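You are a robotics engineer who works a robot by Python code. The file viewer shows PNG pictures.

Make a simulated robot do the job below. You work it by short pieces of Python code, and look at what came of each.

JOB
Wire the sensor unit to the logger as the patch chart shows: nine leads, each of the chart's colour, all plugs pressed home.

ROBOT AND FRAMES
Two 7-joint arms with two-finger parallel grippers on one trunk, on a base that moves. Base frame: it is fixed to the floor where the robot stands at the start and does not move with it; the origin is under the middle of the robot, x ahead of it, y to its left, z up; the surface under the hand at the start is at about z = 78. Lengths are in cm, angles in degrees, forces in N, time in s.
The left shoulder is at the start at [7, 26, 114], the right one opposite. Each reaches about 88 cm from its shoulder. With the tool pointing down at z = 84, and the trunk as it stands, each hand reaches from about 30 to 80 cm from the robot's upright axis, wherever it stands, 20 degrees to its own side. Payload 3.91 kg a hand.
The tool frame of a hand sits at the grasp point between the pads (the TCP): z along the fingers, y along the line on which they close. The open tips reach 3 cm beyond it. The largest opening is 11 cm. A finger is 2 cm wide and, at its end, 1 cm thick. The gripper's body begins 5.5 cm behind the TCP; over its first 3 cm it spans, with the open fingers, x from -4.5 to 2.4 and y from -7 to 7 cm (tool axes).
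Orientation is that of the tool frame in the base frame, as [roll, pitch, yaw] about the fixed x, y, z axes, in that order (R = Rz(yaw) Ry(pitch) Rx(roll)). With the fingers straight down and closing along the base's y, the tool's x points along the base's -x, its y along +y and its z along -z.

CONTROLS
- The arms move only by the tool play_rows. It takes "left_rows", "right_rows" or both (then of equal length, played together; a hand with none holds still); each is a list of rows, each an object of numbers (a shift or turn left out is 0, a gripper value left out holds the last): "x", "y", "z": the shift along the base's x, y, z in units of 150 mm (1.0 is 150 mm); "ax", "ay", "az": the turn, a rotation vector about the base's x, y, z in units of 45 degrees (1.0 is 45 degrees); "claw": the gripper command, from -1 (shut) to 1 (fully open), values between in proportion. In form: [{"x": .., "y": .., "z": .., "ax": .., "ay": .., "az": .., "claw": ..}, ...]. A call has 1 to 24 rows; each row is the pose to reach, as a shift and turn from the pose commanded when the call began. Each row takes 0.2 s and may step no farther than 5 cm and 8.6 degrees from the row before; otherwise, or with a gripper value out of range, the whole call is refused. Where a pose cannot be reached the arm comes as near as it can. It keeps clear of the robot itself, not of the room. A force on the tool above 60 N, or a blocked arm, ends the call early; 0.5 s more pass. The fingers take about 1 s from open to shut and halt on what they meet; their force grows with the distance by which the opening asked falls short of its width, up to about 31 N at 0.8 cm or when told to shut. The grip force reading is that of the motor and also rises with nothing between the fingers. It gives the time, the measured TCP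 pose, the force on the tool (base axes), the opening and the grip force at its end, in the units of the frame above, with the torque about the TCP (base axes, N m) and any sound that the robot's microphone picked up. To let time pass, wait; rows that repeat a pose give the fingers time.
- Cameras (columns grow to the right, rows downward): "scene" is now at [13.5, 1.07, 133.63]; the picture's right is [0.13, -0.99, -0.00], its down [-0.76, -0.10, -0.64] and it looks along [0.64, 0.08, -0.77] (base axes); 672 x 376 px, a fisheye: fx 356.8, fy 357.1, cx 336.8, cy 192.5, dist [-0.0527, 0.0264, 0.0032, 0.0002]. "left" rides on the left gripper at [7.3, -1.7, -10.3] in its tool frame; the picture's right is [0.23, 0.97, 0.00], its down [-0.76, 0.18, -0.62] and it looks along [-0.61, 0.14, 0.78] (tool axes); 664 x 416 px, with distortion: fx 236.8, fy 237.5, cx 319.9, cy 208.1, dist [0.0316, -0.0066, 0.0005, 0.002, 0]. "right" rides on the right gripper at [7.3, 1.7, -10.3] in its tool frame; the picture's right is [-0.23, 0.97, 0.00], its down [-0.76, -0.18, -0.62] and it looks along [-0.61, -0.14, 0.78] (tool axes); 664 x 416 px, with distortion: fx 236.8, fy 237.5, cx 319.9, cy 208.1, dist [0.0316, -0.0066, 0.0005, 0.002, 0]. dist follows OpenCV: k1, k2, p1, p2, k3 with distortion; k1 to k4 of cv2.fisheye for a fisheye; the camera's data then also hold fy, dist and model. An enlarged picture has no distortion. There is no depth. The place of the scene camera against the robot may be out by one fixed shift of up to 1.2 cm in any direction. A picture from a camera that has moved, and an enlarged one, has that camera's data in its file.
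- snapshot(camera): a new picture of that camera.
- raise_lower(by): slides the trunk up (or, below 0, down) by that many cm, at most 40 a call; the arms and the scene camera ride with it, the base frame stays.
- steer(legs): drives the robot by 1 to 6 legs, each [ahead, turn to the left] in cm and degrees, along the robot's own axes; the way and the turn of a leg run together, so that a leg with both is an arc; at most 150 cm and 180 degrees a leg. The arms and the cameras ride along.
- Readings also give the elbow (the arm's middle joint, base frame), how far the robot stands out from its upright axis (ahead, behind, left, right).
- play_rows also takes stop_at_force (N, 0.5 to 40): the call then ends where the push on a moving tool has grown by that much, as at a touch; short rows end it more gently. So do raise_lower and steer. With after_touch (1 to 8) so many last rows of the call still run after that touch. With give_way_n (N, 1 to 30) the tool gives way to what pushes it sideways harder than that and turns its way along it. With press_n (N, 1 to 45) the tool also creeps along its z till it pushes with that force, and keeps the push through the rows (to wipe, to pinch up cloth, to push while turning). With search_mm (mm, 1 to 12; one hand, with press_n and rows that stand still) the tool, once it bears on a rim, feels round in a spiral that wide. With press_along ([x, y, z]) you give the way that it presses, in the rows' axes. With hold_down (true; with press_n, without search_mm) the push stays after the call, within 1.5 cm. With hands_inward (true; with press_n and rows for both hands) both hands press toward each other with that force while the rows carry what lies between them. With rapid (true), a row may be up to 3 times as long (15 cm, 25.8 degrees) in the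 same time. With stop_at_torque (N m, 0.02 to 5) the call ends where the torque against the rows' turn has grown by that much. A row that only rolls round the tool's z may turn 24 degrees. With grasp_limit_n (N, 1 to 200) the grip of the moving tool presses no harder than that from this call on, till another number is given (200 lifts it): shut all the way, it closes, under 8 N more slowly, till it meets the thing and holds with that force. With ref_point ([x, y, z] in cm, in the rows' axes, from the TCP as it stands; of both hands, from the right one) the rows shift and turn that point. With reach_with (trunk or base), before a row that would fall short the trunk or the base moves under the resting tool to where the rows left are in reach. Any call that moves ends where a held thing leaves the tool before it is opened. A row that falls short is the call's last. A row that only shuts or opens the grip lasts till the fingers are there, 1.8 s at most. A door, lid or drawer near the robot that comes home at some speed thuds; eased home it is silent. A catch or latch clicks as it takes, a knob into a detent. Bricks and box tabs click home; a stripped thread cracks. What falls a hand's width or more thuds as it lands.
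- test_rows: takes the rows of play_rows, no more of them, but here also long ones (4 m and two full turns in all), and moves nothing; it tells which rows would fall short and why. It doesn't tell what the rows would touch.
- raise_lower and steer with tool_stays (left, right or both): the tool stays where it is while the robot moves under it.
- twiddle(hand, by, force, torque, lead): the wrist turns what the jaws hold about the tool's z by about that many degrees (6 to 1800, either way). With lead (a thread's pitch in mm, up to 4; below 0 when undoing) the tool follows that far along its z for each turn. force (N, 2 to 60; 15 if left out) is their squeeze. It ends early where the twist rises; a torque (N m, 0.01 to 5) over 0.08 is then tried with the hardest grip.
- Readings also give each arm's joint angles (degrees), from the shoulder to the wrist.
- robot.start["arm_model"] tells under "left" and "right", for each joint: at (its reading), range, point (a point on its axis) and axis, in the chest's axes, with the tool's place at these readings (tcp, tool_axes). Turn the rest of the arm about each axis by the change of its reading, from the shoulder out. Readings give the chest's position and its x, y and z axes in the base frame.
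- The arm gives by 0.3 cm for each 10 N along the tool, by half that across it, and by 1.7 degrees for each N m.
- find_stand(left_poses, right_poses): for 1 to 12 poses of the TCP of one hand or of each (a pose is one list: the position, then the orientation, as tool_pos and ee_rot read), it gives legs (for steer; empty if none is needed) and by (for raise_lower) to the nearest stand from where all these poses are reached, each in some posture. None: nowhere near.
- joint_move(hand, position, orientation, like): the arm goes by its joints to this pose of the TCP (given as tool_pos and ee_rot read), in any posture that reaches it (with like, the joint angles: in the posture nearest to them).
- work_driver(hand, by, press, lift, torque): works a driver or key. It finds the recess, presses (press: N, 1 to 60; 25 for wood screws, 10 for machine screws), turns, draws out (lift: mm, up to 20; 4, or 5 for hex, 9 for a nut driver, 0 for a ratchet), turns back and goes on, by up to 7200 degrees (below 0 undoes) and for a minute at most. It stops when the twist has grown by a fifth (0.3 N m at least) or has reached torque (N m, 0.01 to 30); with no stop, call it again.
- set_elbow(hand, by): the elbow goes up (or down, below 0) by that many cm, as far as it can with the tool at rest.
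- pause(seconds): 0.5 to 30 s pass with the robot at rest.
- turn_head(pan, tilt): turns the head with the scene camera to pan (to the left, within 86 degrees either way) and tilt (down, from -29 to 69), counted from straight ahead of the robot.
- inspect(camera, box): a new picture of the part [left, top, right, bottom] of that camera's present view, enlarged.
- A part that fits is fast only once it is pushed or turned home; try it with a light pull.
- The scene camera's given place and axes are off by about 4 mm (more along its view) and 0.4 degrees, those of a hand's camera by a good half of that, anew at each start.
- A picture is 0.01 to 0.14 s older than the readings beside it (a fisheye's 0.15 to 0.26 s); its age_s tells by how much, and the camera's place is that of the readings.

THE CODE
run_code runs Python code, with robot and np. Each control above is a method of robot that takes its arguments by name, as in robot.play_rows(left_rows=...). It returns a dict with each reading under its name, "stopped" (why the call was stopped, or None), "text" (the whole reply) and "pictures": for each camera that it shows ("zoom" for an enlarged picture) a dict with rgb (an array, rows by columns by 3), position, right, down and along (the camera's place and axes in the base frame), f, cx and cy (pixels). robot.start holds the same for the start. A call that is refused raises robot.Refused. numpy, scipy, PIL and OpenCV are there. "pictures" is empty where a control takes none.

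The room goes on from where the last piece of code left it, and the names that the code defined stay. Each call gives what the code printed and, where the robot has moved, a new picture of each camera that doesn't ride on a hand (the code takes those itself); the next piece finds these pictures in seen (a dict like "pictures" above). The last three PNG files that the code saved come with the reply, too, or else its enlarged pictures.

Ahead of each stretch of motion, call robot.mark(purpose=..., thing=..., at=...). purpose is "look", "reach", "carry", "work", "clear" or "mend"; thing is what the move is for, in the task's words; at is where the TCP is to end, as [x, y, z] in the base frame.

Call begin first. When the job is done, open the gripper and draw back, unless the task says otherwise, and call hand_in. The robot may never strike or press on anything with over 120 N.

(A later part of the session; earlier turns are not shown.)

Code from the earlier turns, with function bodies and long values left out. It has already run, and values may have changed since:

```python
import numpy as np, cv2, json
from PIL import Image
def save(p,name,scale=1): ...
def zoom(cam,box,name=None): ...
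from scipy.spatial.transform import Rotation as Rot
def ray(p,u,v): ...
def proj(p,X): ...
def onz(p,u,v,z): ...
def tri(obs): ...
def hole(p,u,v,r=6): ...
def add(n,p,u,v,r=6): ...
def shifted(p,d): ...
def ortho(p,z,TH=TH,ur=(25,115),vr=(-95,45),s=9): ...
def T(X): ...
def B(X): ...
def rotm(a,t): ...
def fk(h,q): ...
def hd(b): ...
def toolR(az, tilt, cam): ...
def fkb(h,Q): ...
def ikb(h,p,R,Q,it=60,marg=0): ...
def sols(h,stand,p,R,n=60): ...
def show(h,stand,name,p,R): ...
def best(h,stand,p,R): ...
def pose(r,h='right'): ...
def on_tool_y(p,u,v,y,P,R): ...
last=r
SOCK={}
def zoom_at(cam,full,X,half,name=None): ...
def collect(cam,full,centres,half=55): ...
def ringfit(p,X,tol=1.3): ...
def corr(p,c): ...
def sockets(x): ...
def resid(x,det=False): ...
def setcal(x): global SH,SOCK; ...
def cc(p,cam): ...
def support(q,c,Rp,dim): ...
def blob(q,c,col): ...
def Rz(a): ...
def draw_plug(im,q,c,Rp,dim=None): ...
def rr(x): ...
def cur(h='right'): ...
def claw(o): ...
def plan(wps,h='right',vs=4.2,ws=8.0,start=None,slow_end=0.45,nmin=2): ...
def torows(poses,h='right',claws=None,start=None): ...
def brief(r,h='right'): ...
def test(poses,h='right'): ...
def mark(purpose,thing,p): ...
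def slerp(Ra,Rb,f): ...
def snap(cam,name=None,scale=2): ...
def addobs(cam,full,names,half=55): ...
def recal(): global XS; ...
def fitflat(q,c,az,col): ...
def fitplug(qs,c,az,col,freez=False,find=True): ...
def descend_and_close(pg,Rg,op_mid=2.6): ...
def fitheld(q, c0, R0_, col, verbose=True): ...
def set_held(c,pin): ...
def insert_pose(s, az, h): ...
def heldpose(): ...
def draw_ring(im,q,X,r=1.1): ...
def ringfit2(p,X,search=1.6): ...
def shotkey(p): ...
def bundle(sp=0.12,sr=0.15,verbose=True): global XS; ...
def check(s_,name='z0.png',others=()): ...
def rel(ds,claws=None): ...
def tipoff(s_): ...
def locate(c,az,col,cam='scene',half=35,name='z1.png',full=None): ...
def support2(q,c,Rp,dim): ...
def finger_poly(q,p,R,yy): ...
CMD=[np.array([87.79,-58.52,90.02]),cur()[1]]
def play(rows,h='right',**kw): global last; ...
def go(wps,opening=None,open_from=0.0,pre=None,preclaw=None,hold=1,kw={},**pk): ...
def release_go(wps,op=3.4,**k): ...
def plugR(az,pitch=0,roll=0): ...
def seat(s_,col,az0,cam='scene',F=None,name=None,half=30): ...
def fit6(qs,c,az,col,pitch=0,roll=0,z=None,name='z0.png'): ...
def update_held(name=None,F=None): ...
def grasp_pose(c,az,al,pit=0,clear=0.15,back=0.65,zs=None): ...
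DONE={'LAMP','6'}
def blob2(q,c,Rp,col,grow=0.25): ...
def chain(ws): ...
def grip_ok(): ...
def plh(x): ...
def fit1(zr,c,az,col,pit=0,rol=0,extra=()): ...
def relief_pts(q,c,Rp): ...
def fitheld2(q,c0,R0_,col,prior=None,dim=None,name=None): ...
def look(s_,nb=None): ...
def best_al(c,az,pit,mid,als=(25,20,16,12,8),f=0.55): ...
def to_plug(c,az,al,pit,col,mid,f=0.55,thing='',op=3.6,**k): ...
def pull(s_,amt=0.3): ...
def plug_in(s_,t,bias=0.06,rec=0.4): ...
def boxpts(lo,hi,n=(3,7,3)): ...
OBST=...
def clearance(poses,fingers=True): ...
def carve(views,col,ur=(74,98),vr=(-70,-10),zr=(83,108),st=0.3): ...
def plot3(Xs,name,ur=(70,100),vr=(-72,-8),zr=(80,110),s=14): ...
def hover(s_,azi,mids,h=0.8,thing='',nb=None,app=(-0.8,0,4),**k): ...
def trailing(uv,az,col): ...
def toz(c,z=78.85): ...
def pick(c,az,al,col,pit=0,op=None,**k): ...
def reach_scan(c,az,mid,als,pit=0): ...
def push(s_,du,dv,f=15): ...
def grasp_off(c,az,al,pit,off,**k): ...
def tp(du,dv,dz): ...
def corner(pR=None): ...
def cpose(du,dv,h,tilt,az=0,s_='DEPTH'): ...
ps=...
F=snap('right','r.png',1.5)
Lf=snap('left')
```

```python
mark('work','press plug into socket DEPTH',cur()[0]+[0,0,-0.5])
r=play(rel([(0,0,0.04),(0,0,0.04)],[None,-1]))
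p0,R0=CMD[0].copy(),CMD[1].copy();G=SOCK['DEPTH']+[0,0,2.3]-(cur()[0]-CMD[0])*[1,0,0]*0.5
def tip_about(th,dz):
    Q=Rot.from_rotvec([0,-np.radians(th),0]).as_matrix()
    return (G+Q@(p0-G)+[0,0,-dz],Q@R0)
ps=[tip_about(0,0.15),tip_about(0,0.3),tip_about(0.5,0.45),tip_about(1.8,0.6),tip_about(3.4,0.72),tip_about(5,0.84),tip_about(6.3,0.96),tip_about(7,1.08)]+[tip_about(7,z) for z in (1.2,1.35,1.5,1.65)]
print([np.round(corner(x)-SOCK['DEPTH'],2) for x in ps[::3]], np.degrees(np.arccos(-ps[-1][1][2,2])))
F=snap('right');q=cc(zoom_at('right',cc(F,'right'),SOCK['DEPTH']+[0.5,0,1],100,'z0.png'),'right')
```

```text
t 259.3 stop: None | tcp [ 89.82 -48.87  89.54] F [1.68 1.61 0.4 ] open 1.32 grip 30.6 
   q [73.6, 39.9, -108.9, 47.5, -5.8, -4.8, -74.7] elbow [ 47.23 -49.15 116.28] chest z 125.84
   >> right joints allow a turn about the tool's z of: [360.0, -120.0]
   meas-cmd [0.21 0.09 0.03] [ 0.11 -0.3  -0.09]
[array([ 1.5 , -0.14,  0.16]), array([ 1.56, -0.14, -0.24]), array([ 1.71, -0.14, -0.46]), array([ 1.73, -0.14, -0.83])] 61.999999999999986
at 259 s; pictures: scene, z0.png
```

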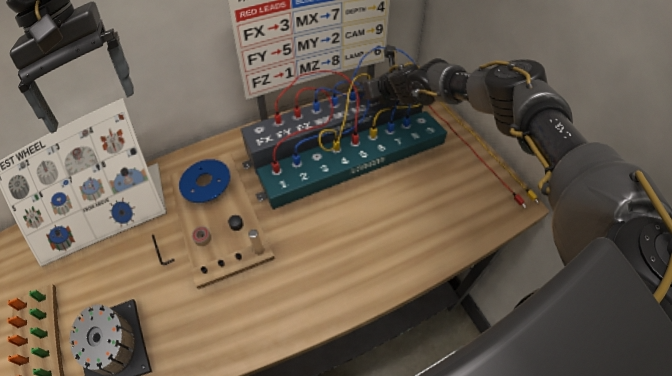

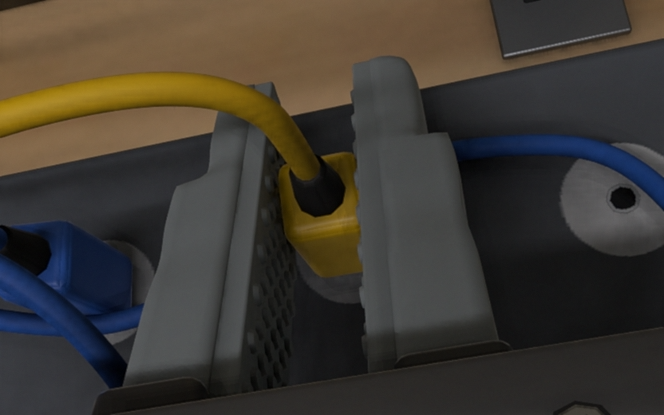

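```python
Lf=snap('left');ql=zoom_at('left',cc(Lf,'left'),SOCK['DEPTH']+[1,0,0],16,'z2.png');q=cc(ql,'left')
im=q['rgb'].copy();draw_ring(im,q,SOCK['DEPTH'])
for du,colr in ((0,(0,255,0)),(0.42,(255,0,255)),(0.92,(255,255,0))):
    uv=proj(q,B(np.array([SOCK['DEPTH']+[du,dv,0.2] for dv in np.arange(-1,3.1,0.5)])))
    for a in uv: cv2.circle(im,(int(a[0]),int(a[1])),2,colr,-1)
Image.fromarray(im).resize((1328,832)).save('z2.png')
q=cc(zoom_at('right',cc(F,'right'),SOCK['DEPTH']+[0.5,0,1],100),'right');im=q['rgb'].copy()
for s_ in ('DEPTH','CAM','MZ'): draw_ring(im,q,SOCK[s_])
for du,colr in ((0,(0,255,0)),(1,(255,0,255)),(2,(255,255,0))):
    uv=proj(q,B(np.array([SOCK['DEPTH']+[du,dv,0.2] for dv in np.arange(-5,5.1,1)])))
    for a in uv: cv2.circle(im,(int(a[0]),int(a[1])),2,colr,-1)
Image.fromarray(im).resize((1328,832)).save('z1.png')
```

```text
at 259 s; pictures: z2.png, z1.png
```

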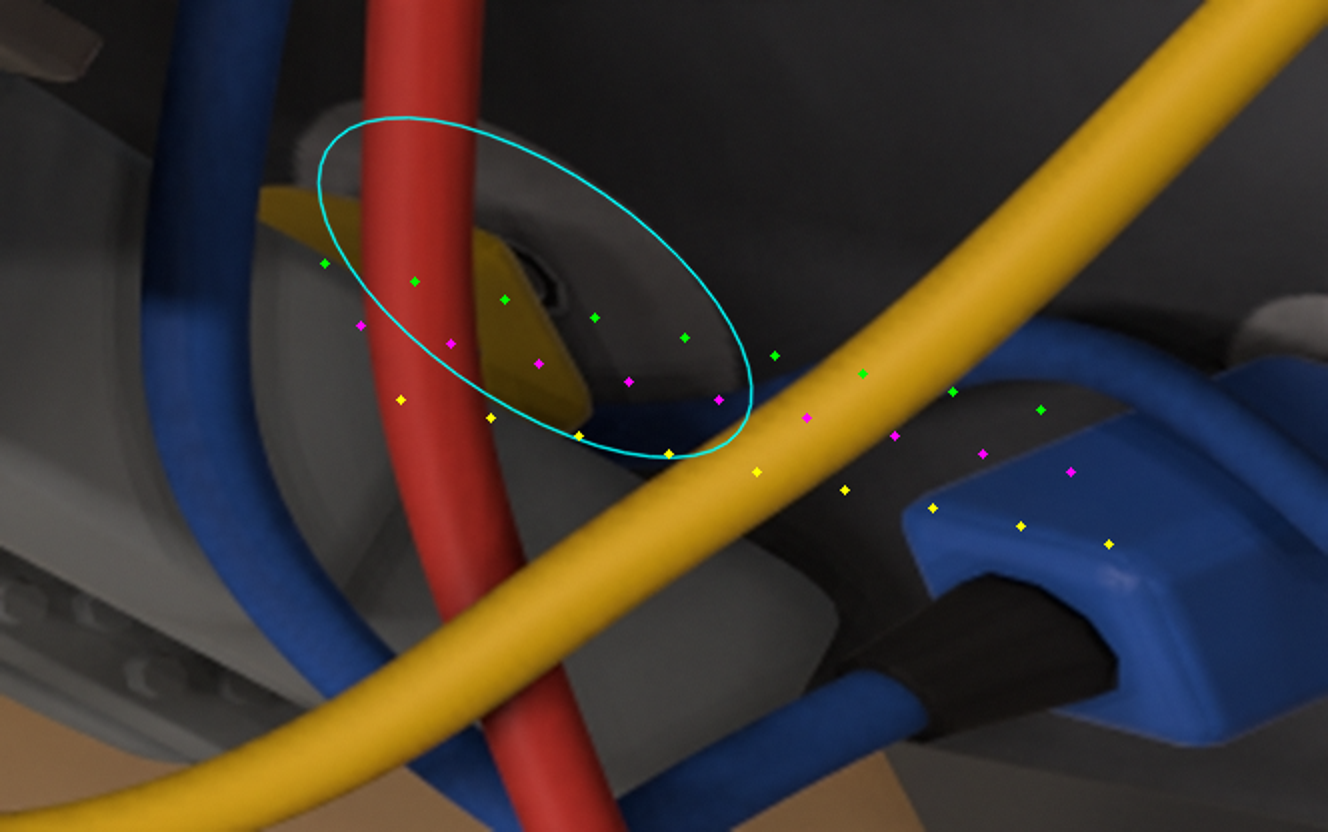

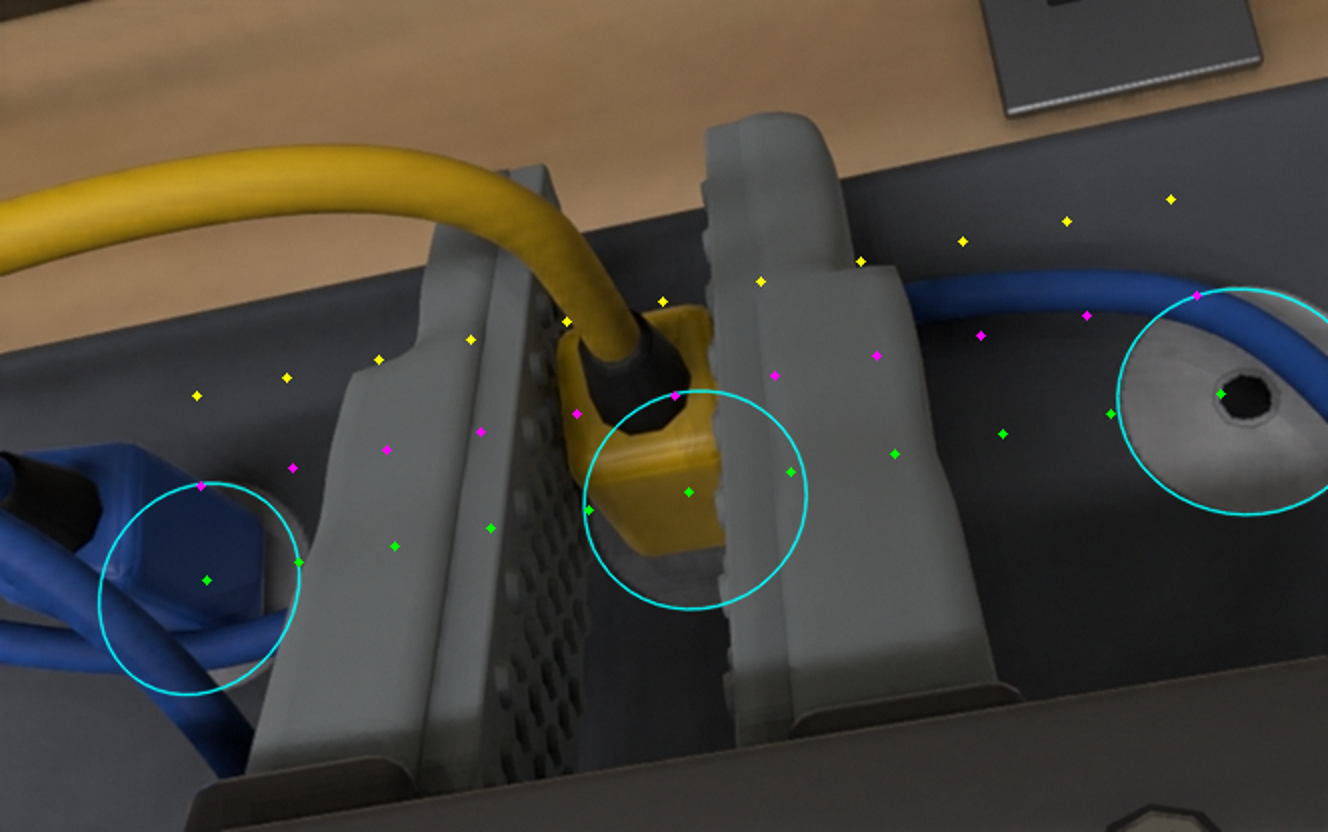

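```python
ps=[tip_about(0,0.15),tip_about(0,0.3),tip_about(0.8,0.45),tip_about(2.4,0.58),tip_about(4,0.70),tip_about(5.6,0.82),tip_about(7,0.94),tip_about(7.8,1.06)]+[tip_about(8,z) for z in (1.2,1.35,1.5,1.65)]
C0=[CMD[0].copy(),CMD[1].copy()]
r=play(torows(ps,start=CMD),stop_at_force=17)
print('corner',corner()-SOCK['DEPTH'],'tilt',np.degrees(np.arccos(-cur()[1][2,2])))
F=snap('right');q=cc(zoom_at('right',cc(F,'right'),SOCK['DEPTH']+[0.5,0,1],100,'z0.png'),'right')
Lf=snap('left');ql=zoom_at('left',cc(Lf,'left'),SOCK['DEPTH']+[1,0,0],16,'z2.png')
```

```text
t 261.5 stop: stopped in row 9 (right hand): the force on the tool changed by as much as was asked; the commanded pose now lies on the row's line, as far along as the tool got | tcp [ 89.34 -48.82  89.42] F [-3.35  1.02  3.6 ] open 1.32 grip 31.1 
   q [69.9, 41.0, -107.9, 48.9, 3.7, -7.8, -76.5] elbow [ 46.1  -49.75 114.53] chest z 125.87
   >> right joints allow a turn about the tool's z of: [360.0, -120.0]
   >> stopped in row 9 (right hand): the force on the tool changed by as much as was asked; the commanded pose now lies on the row's line, as far along as the tool got
corner [1.52 0.   0.46] tilt 61.8011697828408
at 262 s; pictures: scene, z0.png, z2.png
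```

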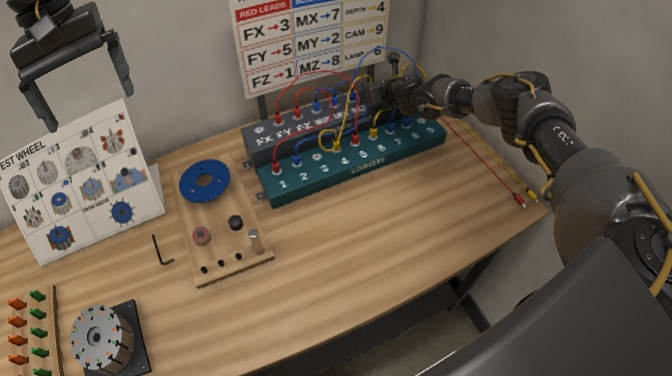

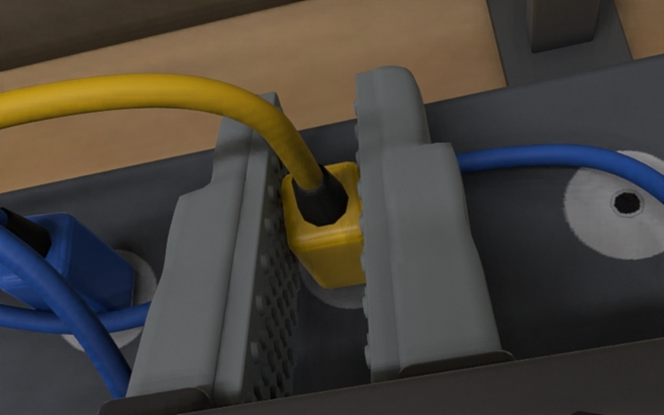

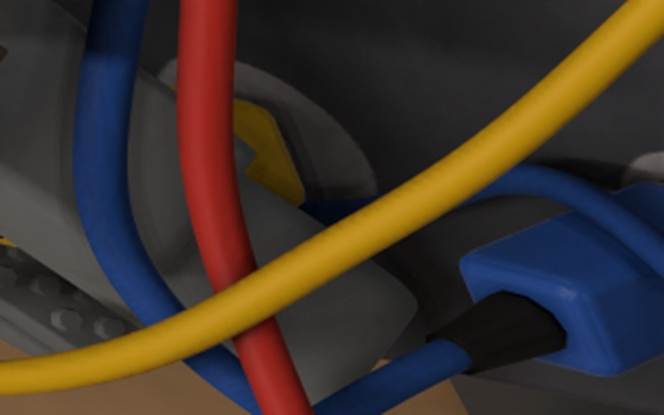

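```python
print('F',T(np.array(last['right_contact_force'])),'M',T(np.array(last['right_ft_torque'])),cur()[0]-SOCK['DEPTH'])
print(last['text'][:400])
Lf=snap('left');ql=zoom_at('left',cc(Lf,'left'),SOCK['DEPTH']+[0.5,0,0.5],12);q=cc(ql,'left')
im=np.clip(q['rgb'].astype(float)*1.8,0,255).astype(np.uint8);draw_ring(im,q,SOCK['DEPTH'])
for g,colr in ((0,(0,255,0)),(0.2,(255,0,255)),(0.4,(255,255,255))):
    uv=proj(q,B(np.array([SOCK['DEPTH']+[du,dv,g] for du,dv in ((-0.7,-0.7),(-0.7,0.7),(0.7,0.7))])))
    cv2.polylines(im,[np.int32(uv*8)],False,colr,1,cv2.LINE_AA,3)
Image.fromarray(im).resize((1328,832)).save('z2.png')
S=snap('scene');qs=zoom_at('scene',cc(S,'scene'),SOCK['DEPTH']+[-4,-1,1.5],28,'z1.png')
```

```text
F [-3.35  1.02  3.6 ] M [0.05 0.25 0.01] [-0.65 -0.    2.76]
clock: 261.5
left_tool_pos: [60.87, 25.92, 125.18]
left_ee_rot: [180.0, 0.0, -164.3]
left_contact_force: [0.9, 0.5, 0.5]
left_ft_torque: [-0.02, -0.02, -0.01]
left_opening: 11.02
left_finger_force: 0.1
left_joint angles: [130.4, 4.9, -113.7, 74.9, -83.9, 43.7, 153.6]
left_elbow: [38.59, 36.78, 149.41]
right_tool_pos: [99.04, -23.6, 89.42]
right_ee_rot: [-179.5, -61.8, 14.7]
right_contact_force: [-
at 262 s; pictures: z2.png, z1.png
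```

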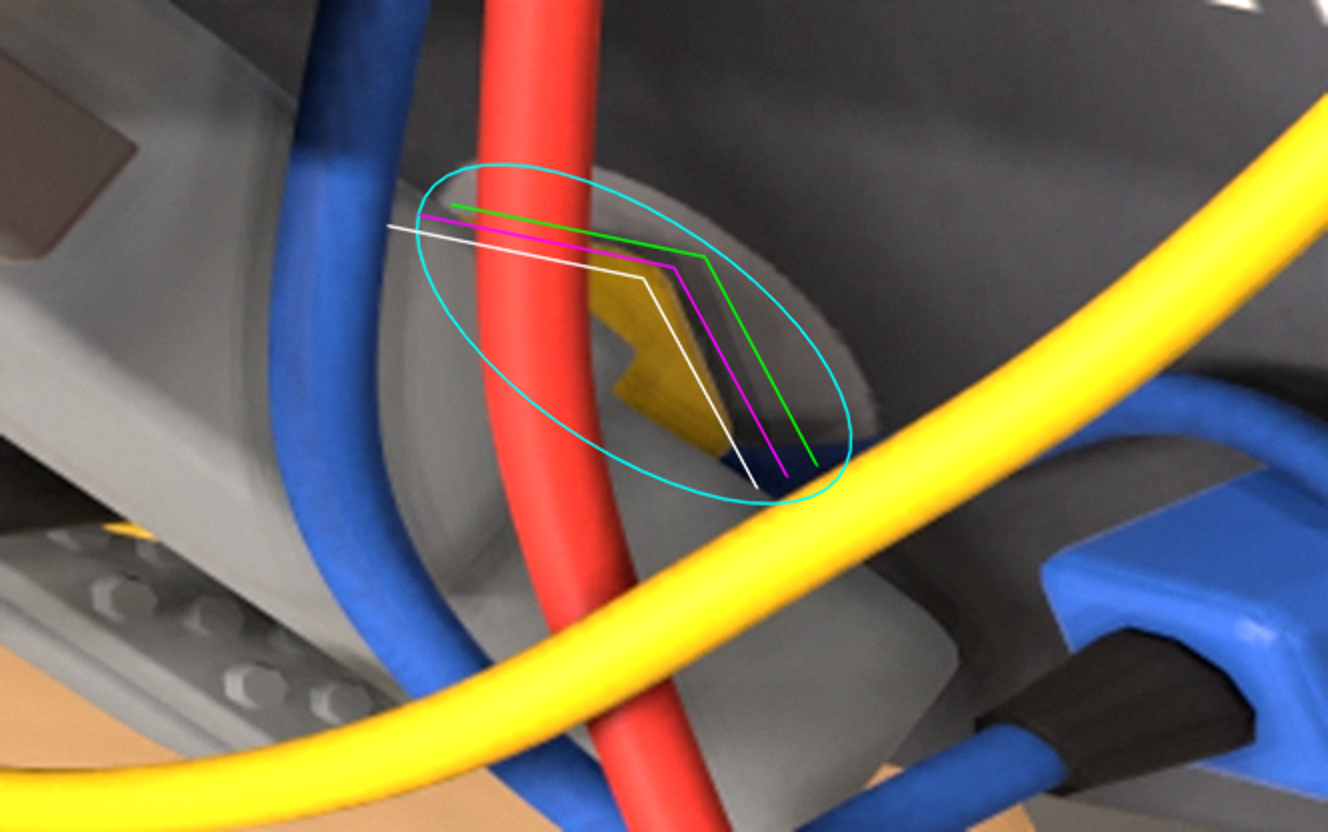

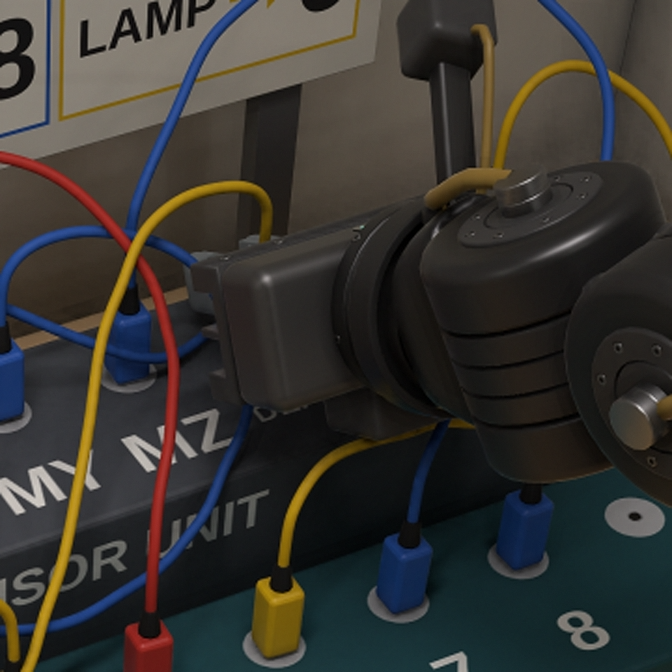

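```python
def turn_about(Gp,th,dz=0,du=0):
    Q=Rot.from_rotvec([0,-np.radians(th),0]).as_matrix()
    return (Gp+Q@(CMD[0]-Gp)+[du,0,-dz],Q@CMD[1])
Gp=SOCK['DEPTH']+[0,0,0.6]
r=play(torows([turn_about(Gp,-1.5,0.03),turn_about(Gp,-3,0.05),turn_about(Gp,-3,0.05),turn_about(Gp,-3,0.05)],start=CMD))
print('F',T(np.array(last['right_contact_force'])),'M',T(np.array(last['right_ft_torque'])),'corner',corner()-SOCK['DEPTH'],'tilt',np.degrees(np.arccos(-cur()[1][2,2])))
F=snap('right');q=cc(zoom_at('right',cc(F,'right'),SOCK['DEPTH']+[0.5,0,1],100,'z0.png'),'right')
Lf=snap('left');ql=zoom_at('left',cc(Lf,'left'),SOCK['DEPTH']+[1,0,0],16,'z2.png')
```

```text
t 262.5 stop: None | tcp [ 89.51 -48.87  89.37] F [-4.21  0.53  4.9 ] open 1.32 grip 31.1 
   q [70.9, 40.6, -108.0, 48.4, 0.8, -7.1, -76.1] elbow [ 46.53 -49.49 114.76] chest z 125.88
   >> right joints allow a turn about the tool's z of: [360.0, -120.0]
   meas-cmd [ 0.05 -0.05 -0.03] [-0.13 -1.1  -0.06]
F [-4.21  0.53  4.9 ] M [0.04 0.19 0.03] corner [ 1.61 -0.06  0.34] tilt 59.90020234598342
at 263 s; pictures: scene, z0.png, z2.png
```

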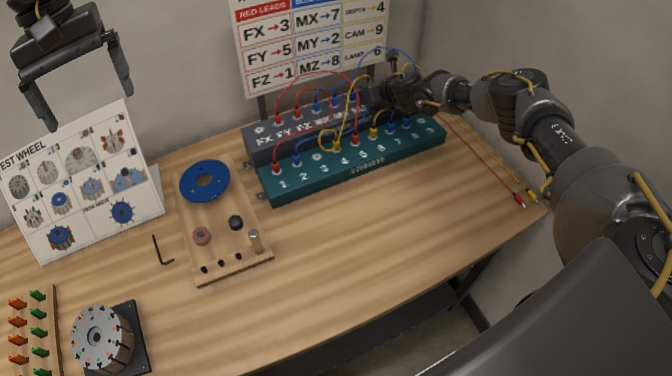

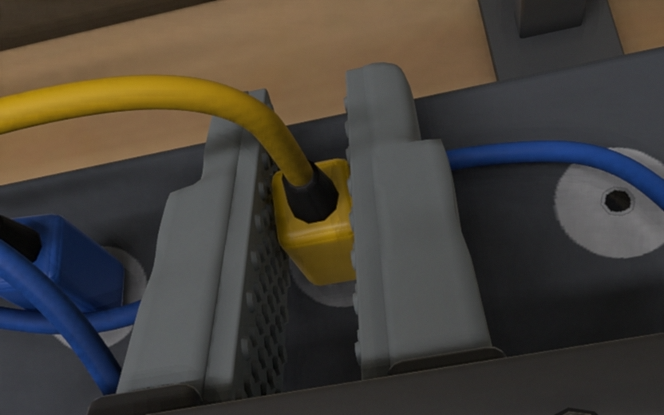

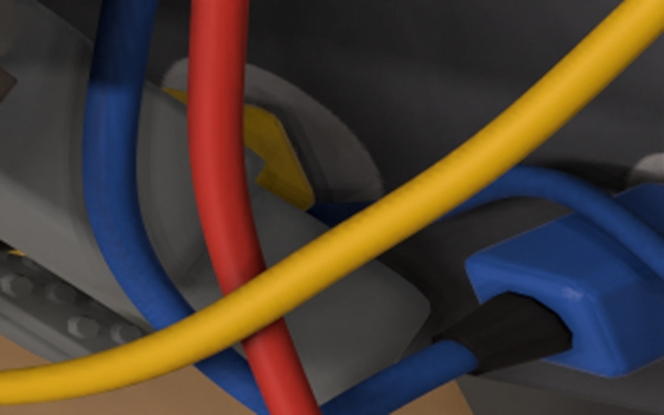

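```python
ps=[turn_about(Gp,-0.8,0.05,-0.1),turn_about(Gp,-1.3,0.15,-0.14)]+[turn_about(Gp,-1.3,z,-0.14) for z in np.arange(0.3,1.55,0.15)]
r=play(torows(ps,start=CMD),stop_at_force=18)
print('F',T(np.array(last['right_contact_force'])),'M',T(np.array(last['right_ft_torque'])),'corner',corner()-SOCK['DEPTH'],'tilt',np.degrees(np.arccos(-cur()[1][2,2])))
F=snap('right');q=cc(zoom_at('right',cc(F,'right'),SOCK['DEPTH']+[0.5,0,1],100,'z0.png'),'right')
Lf=snap('left');ql=zoom_at('left',cc(Lf,'left'),SOCK['DEPTH']+[1,0,0],16,'z2.png')
```

```text
t 265.5 stop: stopped in row 11 (right hand): the force on the tool changed by as much as was asked; the commanded pose now lies on the row's line, as far along as the tool got | tcp [ 89.48 -48.93  89.13] F [-0.45  0.64  4.6 ] open 1.32 grip 31.1 
   q [71.0, 40.0, -107.9, 47.4, -0.6, -6.4, -76.2] elbow [ 46.64 -49.04 114.84] chest z 125.86
   >> right joints allow a turn about the tool's z of: [360.0, -120.0]
   >> heard: snap
   >> stopped in row 11 (right hand): the force on the tool changed by as much as was asked; the commanded pose now lies on the row's line, as far along as the tool got
F [-0.45  0.64  4.6 ] M [0.06 0.04 0.01] corner [ 1.54 -0.13  0.07] tilt 58.90047378019835
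at 266 s; pictures: scene, z0.png, z2.png
```

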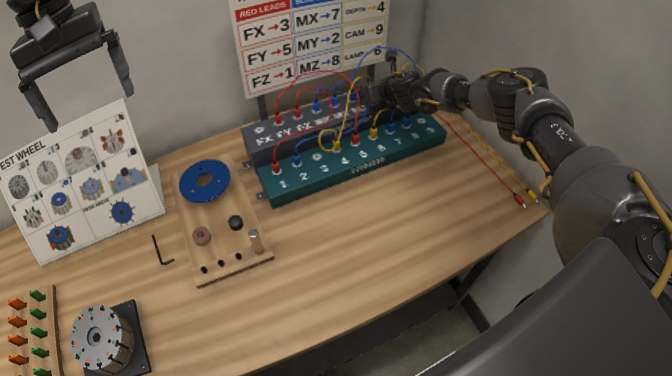

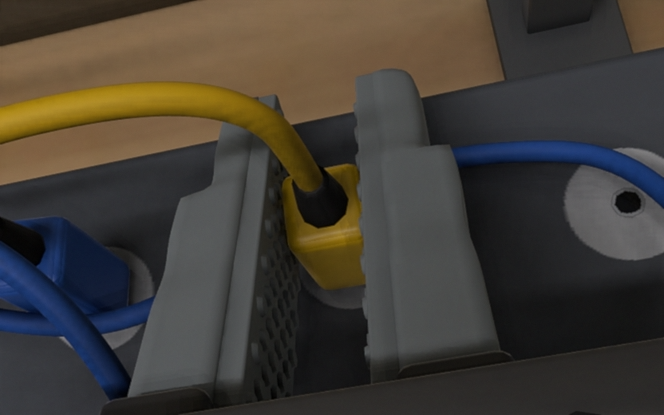

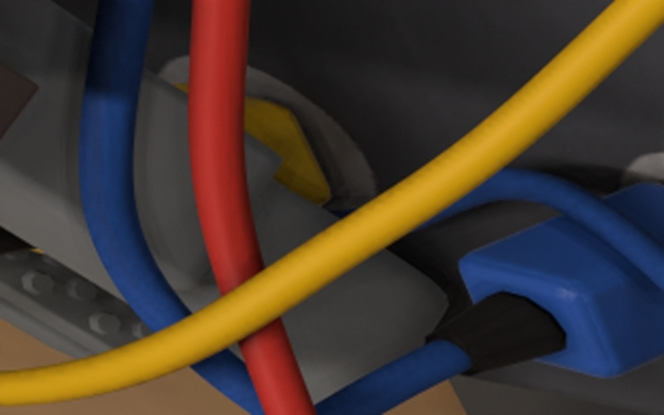

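```python
CMD[0]=cur()[0]-[0,0,0.055*4.6+0.05];CMD[1]=cur()[1]
z0=cur()[0][2];mark('work','light pull on the plug in DEPTH',cur()[0])
r=play(rel([(0,0,0.33),(0,0,0.55),(0,0,0.55)]));print('pull',-T(r['right_contact_force'])[2],'rose',cur()[0][2]-z0)
DONE.add('DEPTH')
S=snap('scene','s.png',2)
qs=zoom_at('scene',cc(S,'scene'),np.array([47,-71,78.7]),36,'z0.png')
```

```text
t 266.2 stop: None | tcp [ 89.5  -48.93  89.13] F [-0.78  2.08 -0.6 ] open 1.32 grip 30.7 
   q [71.3, 40.4, -107.9, 48.2, -1.0, -6.6, -76.2] elbow [ 46.43 -49.4  114.87] chest z 125.64
   >> right joints allow a turn about the tool's z of: [360.0, -120.0]
   meas-cmd [ 0.02 -0.01 -0.25] [0.05 0.2  0.19]
pull 0.6 rose 0.0
at 266 s; pictures: scene, s.png, z0.png
```

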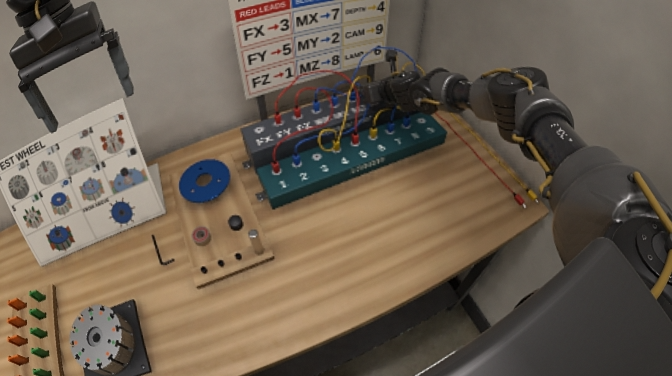

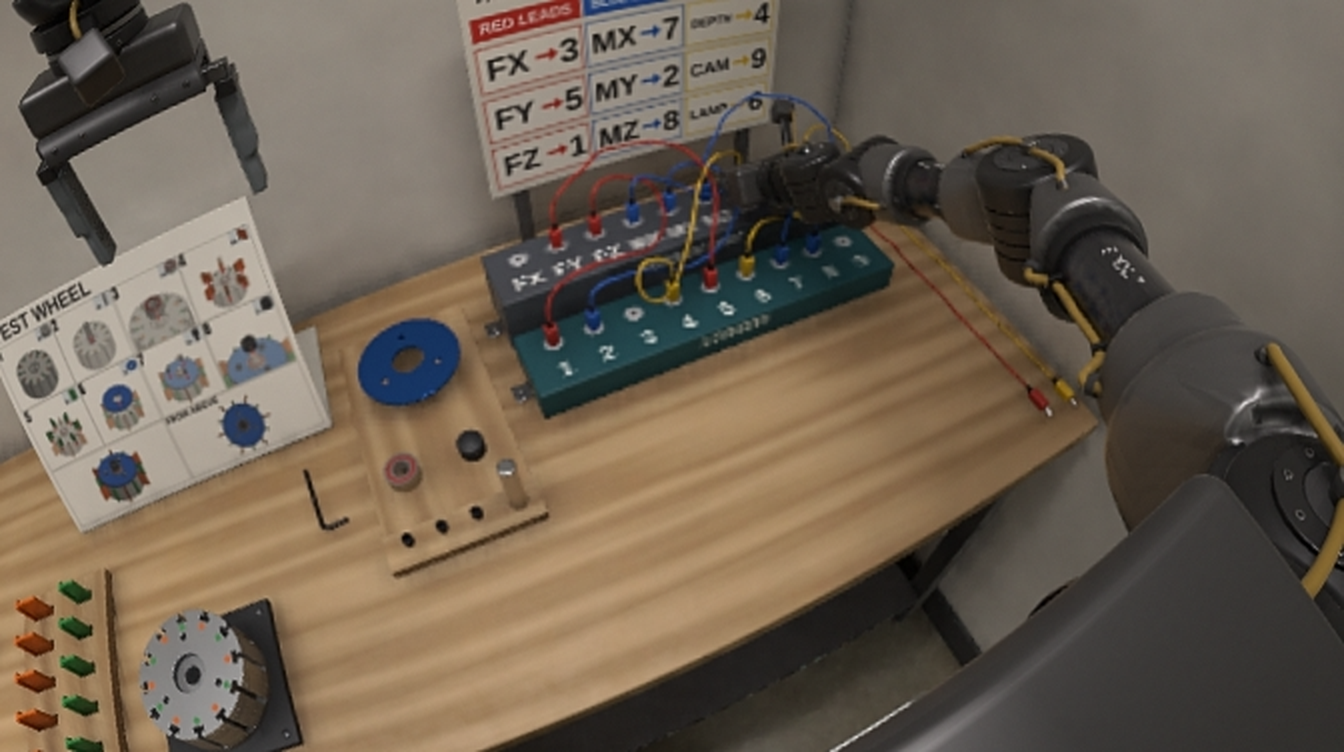

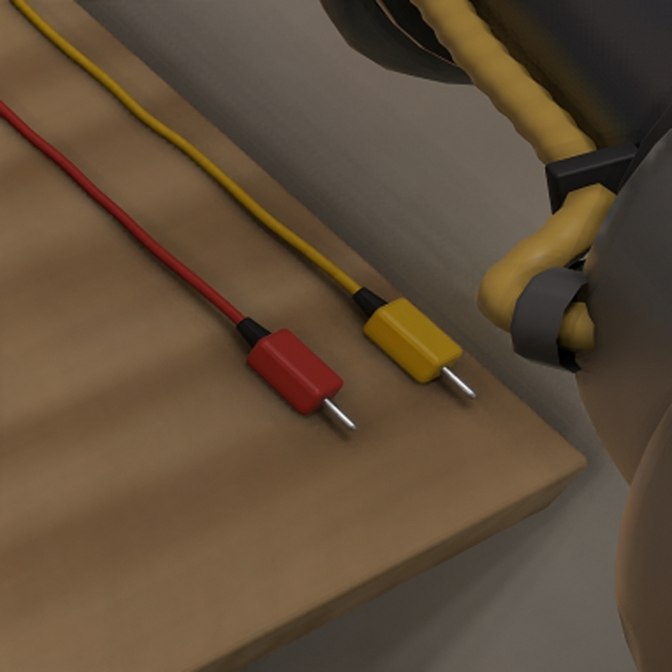

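```python
z0=cur()[0][2];r=play(rel([(0,0,0.15),(0,0,0.15)]));print('pull',-T(r['right_contact_force'])[2],'rose',cur()[0][2]-z0)
S=snap('scene');zs=zoom_at('scene',cc(S,'scene'),np.array([46.6,-69.2,78.7]),24)
c,az,pit,rol=fit6([cc(zs,'scene')],np.array([46.6,-69.2,78.7]),180,'R',name='z1.png');c=toz(c,78.7);print(c)
OBST['wall']=([0,-99,0],[120,-77.7,200])
AL=24;a2=az+5 if az>0 else az+365
def grasp_side(c,az,al,pit,off,**k):
    c2=c+off*hd(az+90)
    return c2,grasp_pose(c2,az,al,pit,**k)
c2,(pg,Rg)=grasp_side(c,a2,AL,0,-1.0,clear=0.03,back=0.62);print(c2,pg)
p,R=cur()
w=[(p+[-0.2,0,1.3],R),(p+[-6,0.3,5.5],R),(p+[-15,0,8],slerp(R,Rg,0.1)),(np.array([57,-60,96.]),slerp(R,Rg,0.65)),(pg+[0,0,4.5],Rg)]
pl=plan(w);print(len(pl),clearance(pl),clearance([(pg,Rg)]),chain(w+[(pg,Rg)]))
```

```text
t 266.7 stop: None | tcp [ 89.51 -48.93  89.14] F [-0.87  2.52  0.1 ] open 1.32 grip 31.1 
   q [71.6, 40.7, -107.9, 48.9, -1.3, -7.1, -76.2] elbow [ 46.65 -49.72 114.99] chest z 125.69
   >> right joints allow a turn about the tool's z of: [360.0, -120.0]
   meas-cmd [ 0.03  0.   -0.39] [-0.05  0.6   0.01]
pull -0.1 rose 0.010000000000005116
  plug [ 46.68 -69.9   78.04] az,pitch,roll [177.57  -2.4    1.08] lowest 77.28 resid 0.017 []
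[ 46.46 -69.26  78.7 ]
[ 46.41 -68.26  78.7 ] [ 47.76 -68.2   81.18]
16 {'sensor': (3.9, 0), 'chart': (6.0, 0), 'wall': (2.5, 15)} {'wall': (2.5, 0)} every row is in reach
at 267 s; pictures: scene, z1.png
```

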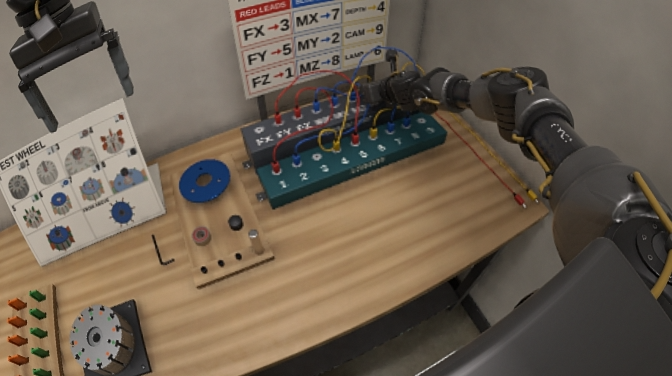

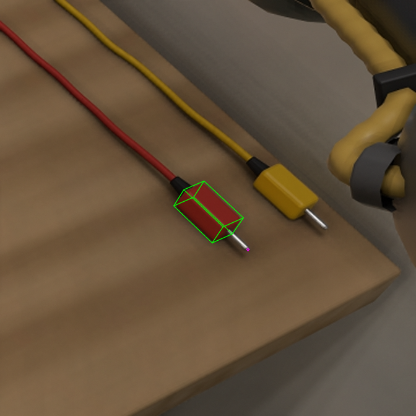

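```python
z0=cur()[0][2];r=play(rel([(0,-0.05,0.2),(0,-0.05,0.2),(0,-0.05,0.2)]));print('pull',-T(r['right_contact_force'])[2],r.get('right_mean force'),'rose',cur()[0][2]-z0)
```

```text
t 267.4 stop: None | tcp [ 89.67 -48.85  89.49] F [-3.75  2.99 -1.7 ] open 1.32 grip 31.0 
   q [71.8, 40.7, -107.8, 48.8, -1.6, -6.7, -76.1] elbow [ 46.44 -49.2  115.35] chest z 125.73
   >> right joints allow a turn about the tool's z of: [360.0, -120.0]
   meas-cmd [ 0.19  0.13 -0.24] [0.16 0.5  0.26]
pull 1.7 [-3.83, 2.75, -2.13] rose 0.3499999999999943
at 267 s; pictures: scene
```

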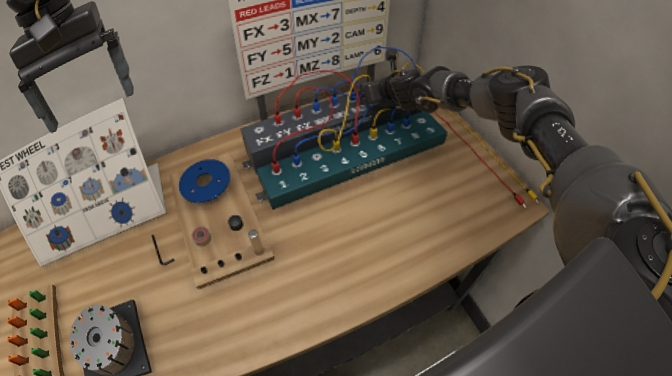

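```python
F=snap('right');q=cc(zoom_at('right',cc(F,'right'),SOCK['DEPTH']+[0.5,0,1],100,'z0.png'),'right')
Lf=snap('left');ql=zoom_at('left',cc(Lf,'left'),SOCK['DEPTH']+[1,0,0],16,'z2.png');print(last['text'][-300:])
```

```text
's z of: [360.0, -120.0]
trunk travel left (down, up): [-76.8, 17.2]
robot x, y, heading: [10.42, 1.5, 15.7]
stands out: [81.9, 28.4, 34.1, 55.9]
chest position: [10.53, 1.45, 125.73]
chest axes: [[0.9625, 0.2712, -0.0009], [-0.2712, 0.9625, 0.0003], [0.0009, 0.0, 1.0]]
head pan, tilt: [-27.0, 52.0]
at 267 s; pictures: z0.png, z2.png
```

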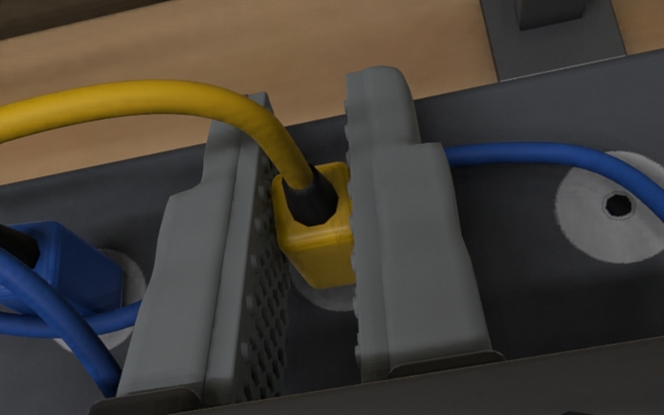

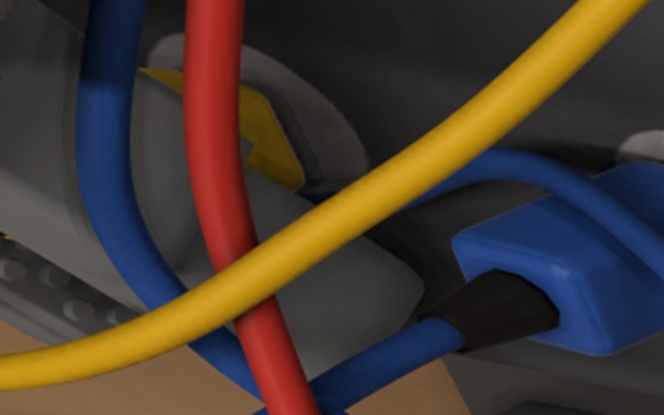

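```python
mark('mend','press the DEPTH plug home again',cur()[0]+[-0.15,0,-0.35])
ds=[(-0.08,0.05,-0.2),(-0.13,0.08,-0.45),(-0.13,0.08,-0.7)]+[(-0.13,0.08,-z) for z in np.arange(0.9,2.15,0.15)]
r=play(rel(ds),stop_at_force=22)
print('F',T(np.array(last['right_contact_force'])),'M',T(np.array(last['right_ft_torque'])),'corner',corner()-SOCK['DEPTH'],'tilt',np.degrees(np.arccos(-cur()[1][2,2])))
F=snap('right');q=cc(zoom_at('right',cc(F,'right'),SOCK['DEPTH']+[0.5,0,1],100,'z0.png'),'right')
Lf=snap('left');ql=zoom_at('left',cc(Lf,'left'),SOCK['DEPTH']+[1,0,0],16,'z2.png')
```

```text
t 270.0 stop: None | tcp [ 89.58 -48.92  89.12] F [ 0.88  1.32 19.2 ] open 1.32 grip 30.8 
   q [70.2, 39.9, -107.4, 46.7, 0.7, -6.1, -76.3] elbow [ 46.7  -49.13 114.57] chest z 125.79
   >> right joints allow a turn about the tool's z of: [360.0, -120.0]
   meas-cmd [ 0.22 -0.02  1.49] [ 0.25 -0.9  -0.17]
F [ 0.88  1.32 19.2 ] M [0.07 0.06 0.06] corner [ 1.67 -0.12  0.09] tilt 59.8002031607604
at 270 s; pictures: scene, z0.png, z2.png
```

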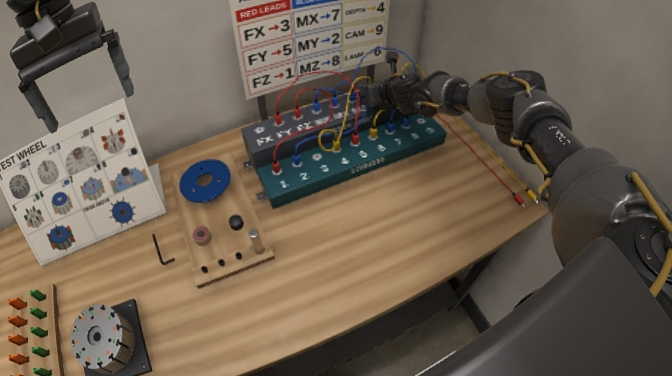

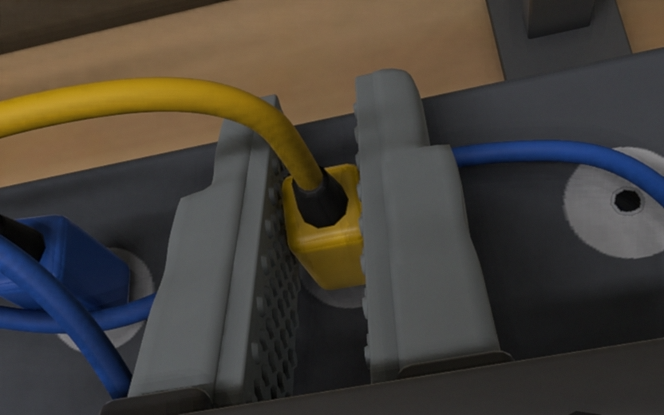

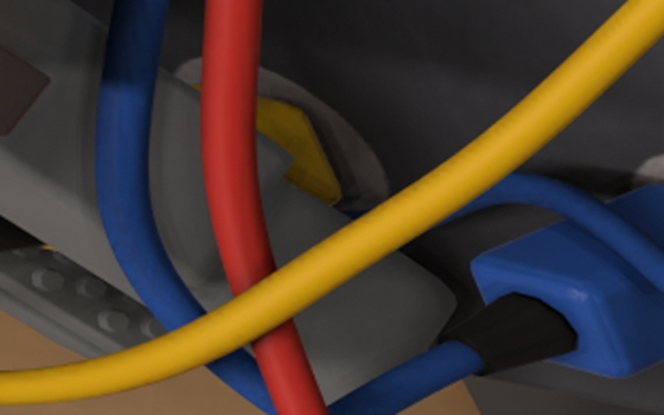

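```python
r=play(rel([(0,0,0.5),(0,0,0.95),(0,0,0.95),(0,0,1.1),(0,0,1.3),(0,0,1.3)],[None,None,claw(2.2),None,None,None]))
print('F',T(np.array(last['right_contact_force'])),'corner',corner()-SOCK['DEPTH'])
F=snap('right');q=cc(zoom_at('right',cc(F,'right'),SOCK['DEPTH']+[0.5,0,1],100,'z0.png'),'right')
Lf=snap('left');ql=zoom_at('left',cc(Lf,'left'),SOCK['DEPTH']+[1,0,0],16,'z2.png')
seat('DEPTH','Y',0,'right',F,'z1.png',50)
```

```text
t 272.0 stop: None | tcp [ 89.62 -48.92  89.1 ] F [-0.16  1.7   1.8 ] open 2.16 grip 0.0 
   q [70.9, 40.4, -107.4, 48.0, -0.6, -6.7, -76.4] elbow [ 46.41 -49.25 114.82] chest z 125.85
   >> right joints allow a turn about the tool's z of: [360.0, -120.0]
   meas-cmd [ 0.27 -0.03  0.17] [ 0.15 -0.1   0.16]
F [-0.16  1.7   1.8 ] corner [ 1.68 -0.11  0.04]
  seat DEPTH right gap -0.41 [0.3 0.1] az -1 resid 0.020
at 272 s; pictures: scene, z0.png, z2.png, z1.png
```

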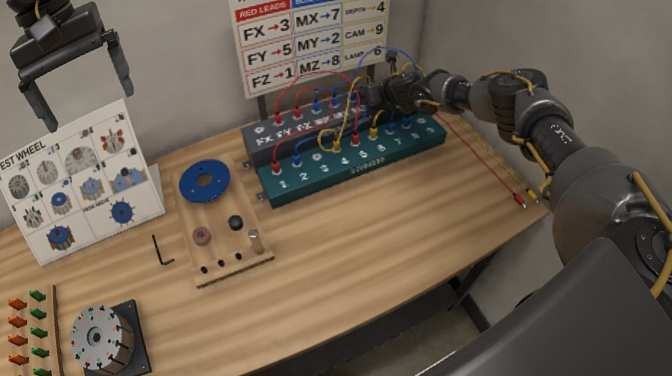

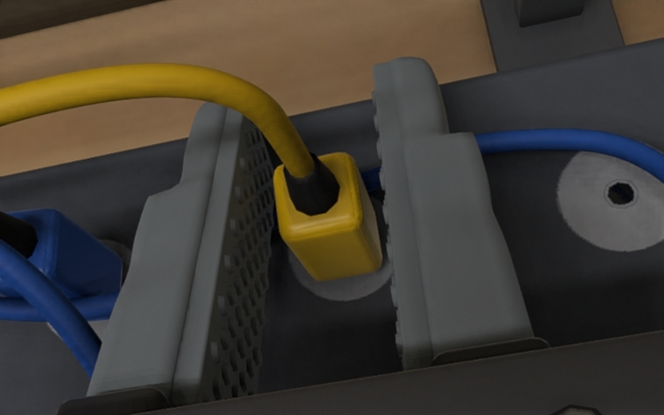

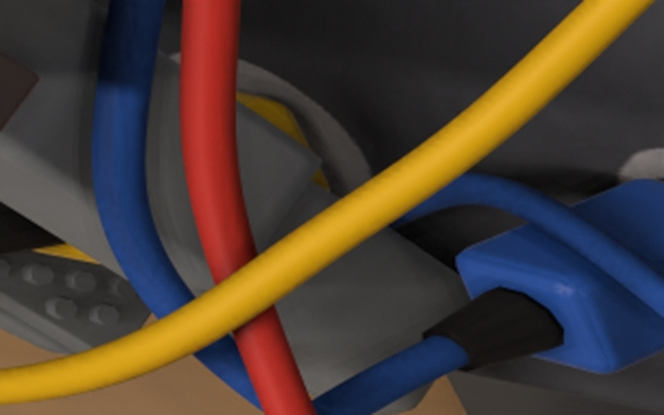

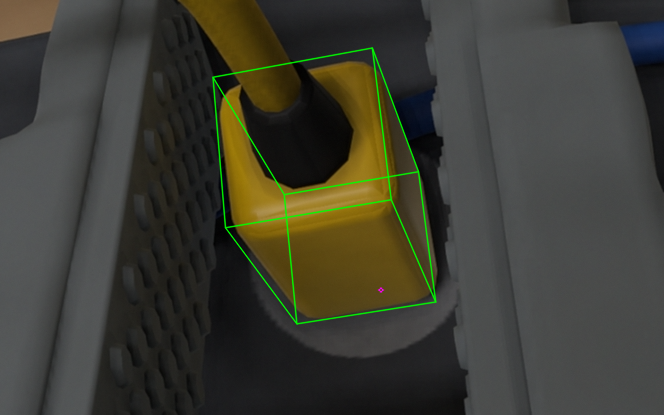

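```python
mark('work','press plug fully into socket DEPTH',cur()[0]+[-2.1,0,0.7])
r=play(rel([(0,0,0.6),(-0.6,0,1.0),(-1.5,0,1.0),(-2.05,0,0.9),(-2.1,0,0.85),(-2.1,0,0.85)]))
print('corner',corner()-SOCK['DEPTH'])
F=snap('right');q=cc(zoom_at('right',cc(F,'right'),SOCK['DEPTH']+[0,0,1],75,'z0.png'),'right')
seat('DEPTH','Y',0,'right',F,'z1.png',50)
```

```text
t 273.3 stop: None | tcp [ 87.24 -48.95  89.86] F [-0.68 -0.96 -0.7 ] open 2.21 grip 0.1 
   q [72.2, 45.5, -107.5, 58.3, -0.9, -11.8, -77.3] elbow [ 44.96 -52.02 116.29] chest z 125.85
   >> right joints allow a turn about the tool's z of: [360.0, -120.0]
   meas-cmd [-0.01 -0.05  0.08] [0.21 0.3  0.04]
corner [-0.72 -0.14  0.79]
  seat DEPTH right gap -0.41 [0.17 0.02] az -1 resid 0.017
at 273 s; pictures: scene, z0.png, z1.png
```

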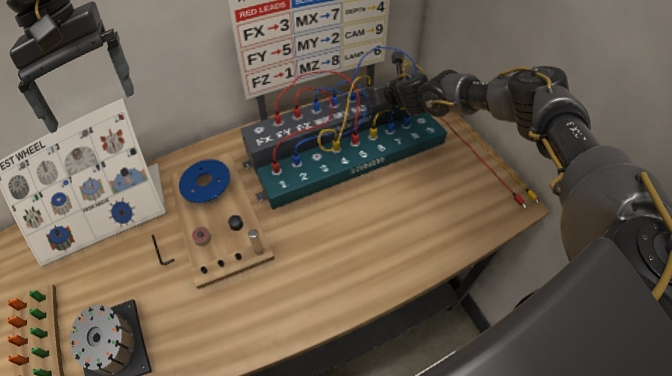

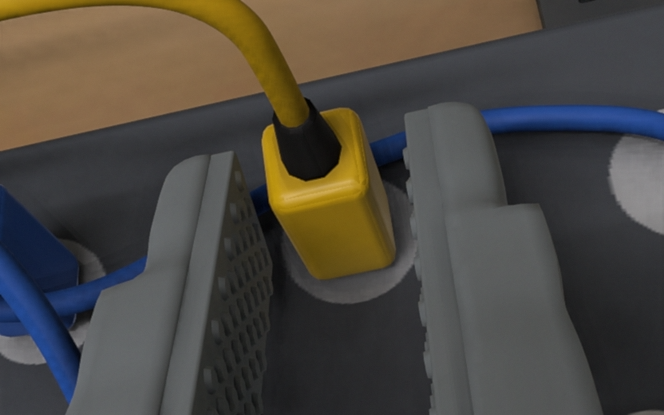

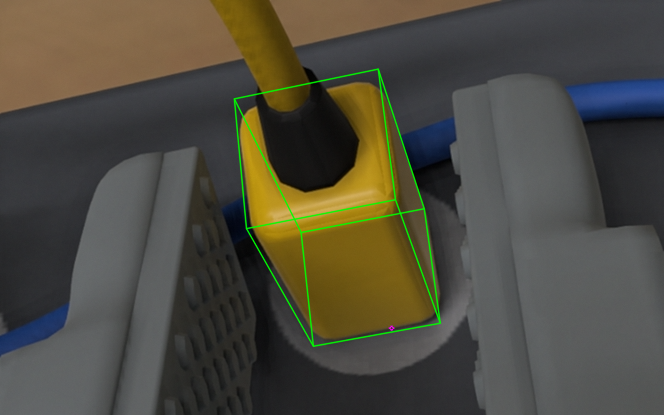

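```python
r=play(rel([(0.1,0,0),(0.1,0,0)],[None,-1]));z0=cur()[0][2];C0=[CMD[0].copy(),CMD[1].copy()]
r=play(rel([(0,0,-z) for z in np.arange(0.2,1.7,0.2)]),stop_at_force=15)
if r['stopped']: CMD[0]=np.array([C0[0][0],C0[0][1],cur()[0][2]-0.055*T(r['right_contact_force'])[2]]);CMD[1]=C0[1]
print('sank',z0-cur()[0][2])
F=snap('right');q=cc(zoom_at('right',cc(F,'right'),SOCK['DEPTH']+[0,0,1],75,'z0.png'),'right')
```

```text
t 273.9 stop: None | tcp [ 87.44 -48.87  89.89] F [ 0.15  0.17 -0.1 ] open 1.29 grip 30.5 
   q [72.1, 45.3, -107.5, 57.7, -1.0, -11.6, -77.2] elbow [ 45.31 -52.05 116.03] chest z 125.77
   >> right joints allow a turn about the tool's z of: [360.0, -120.0]
   meas-cmd [0.09 0.03 0.11] [0.21 0.3  0.04]
t 275.8 stop: stopped in row 7 (right hand): the force on the tool changed by as much as was asked; the commanded pose now lies on the row's line, as far along as the tool got | tcp [ 87.48 -48.8   89.81] F [-0.28 -0.65  3.8 ] open 1.28 grip 31.3 
   q [71.4, 45.2, -107.1, 57.4, 0.2, -11.5, -77.5] elbow [ 44.79 -51.8  115.84] chest z 125.78
   >> right joints allow a turn about the tool's z of: [360.0, -120.0]
   >> stopped in row 7 (right hand): the force on the tool changed by as much as was asked; the commanded pose now lies on the row's line, as far along as the tool got
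sank 0.0799999999999983
at 276 s; pictures: scene, z0.png
```

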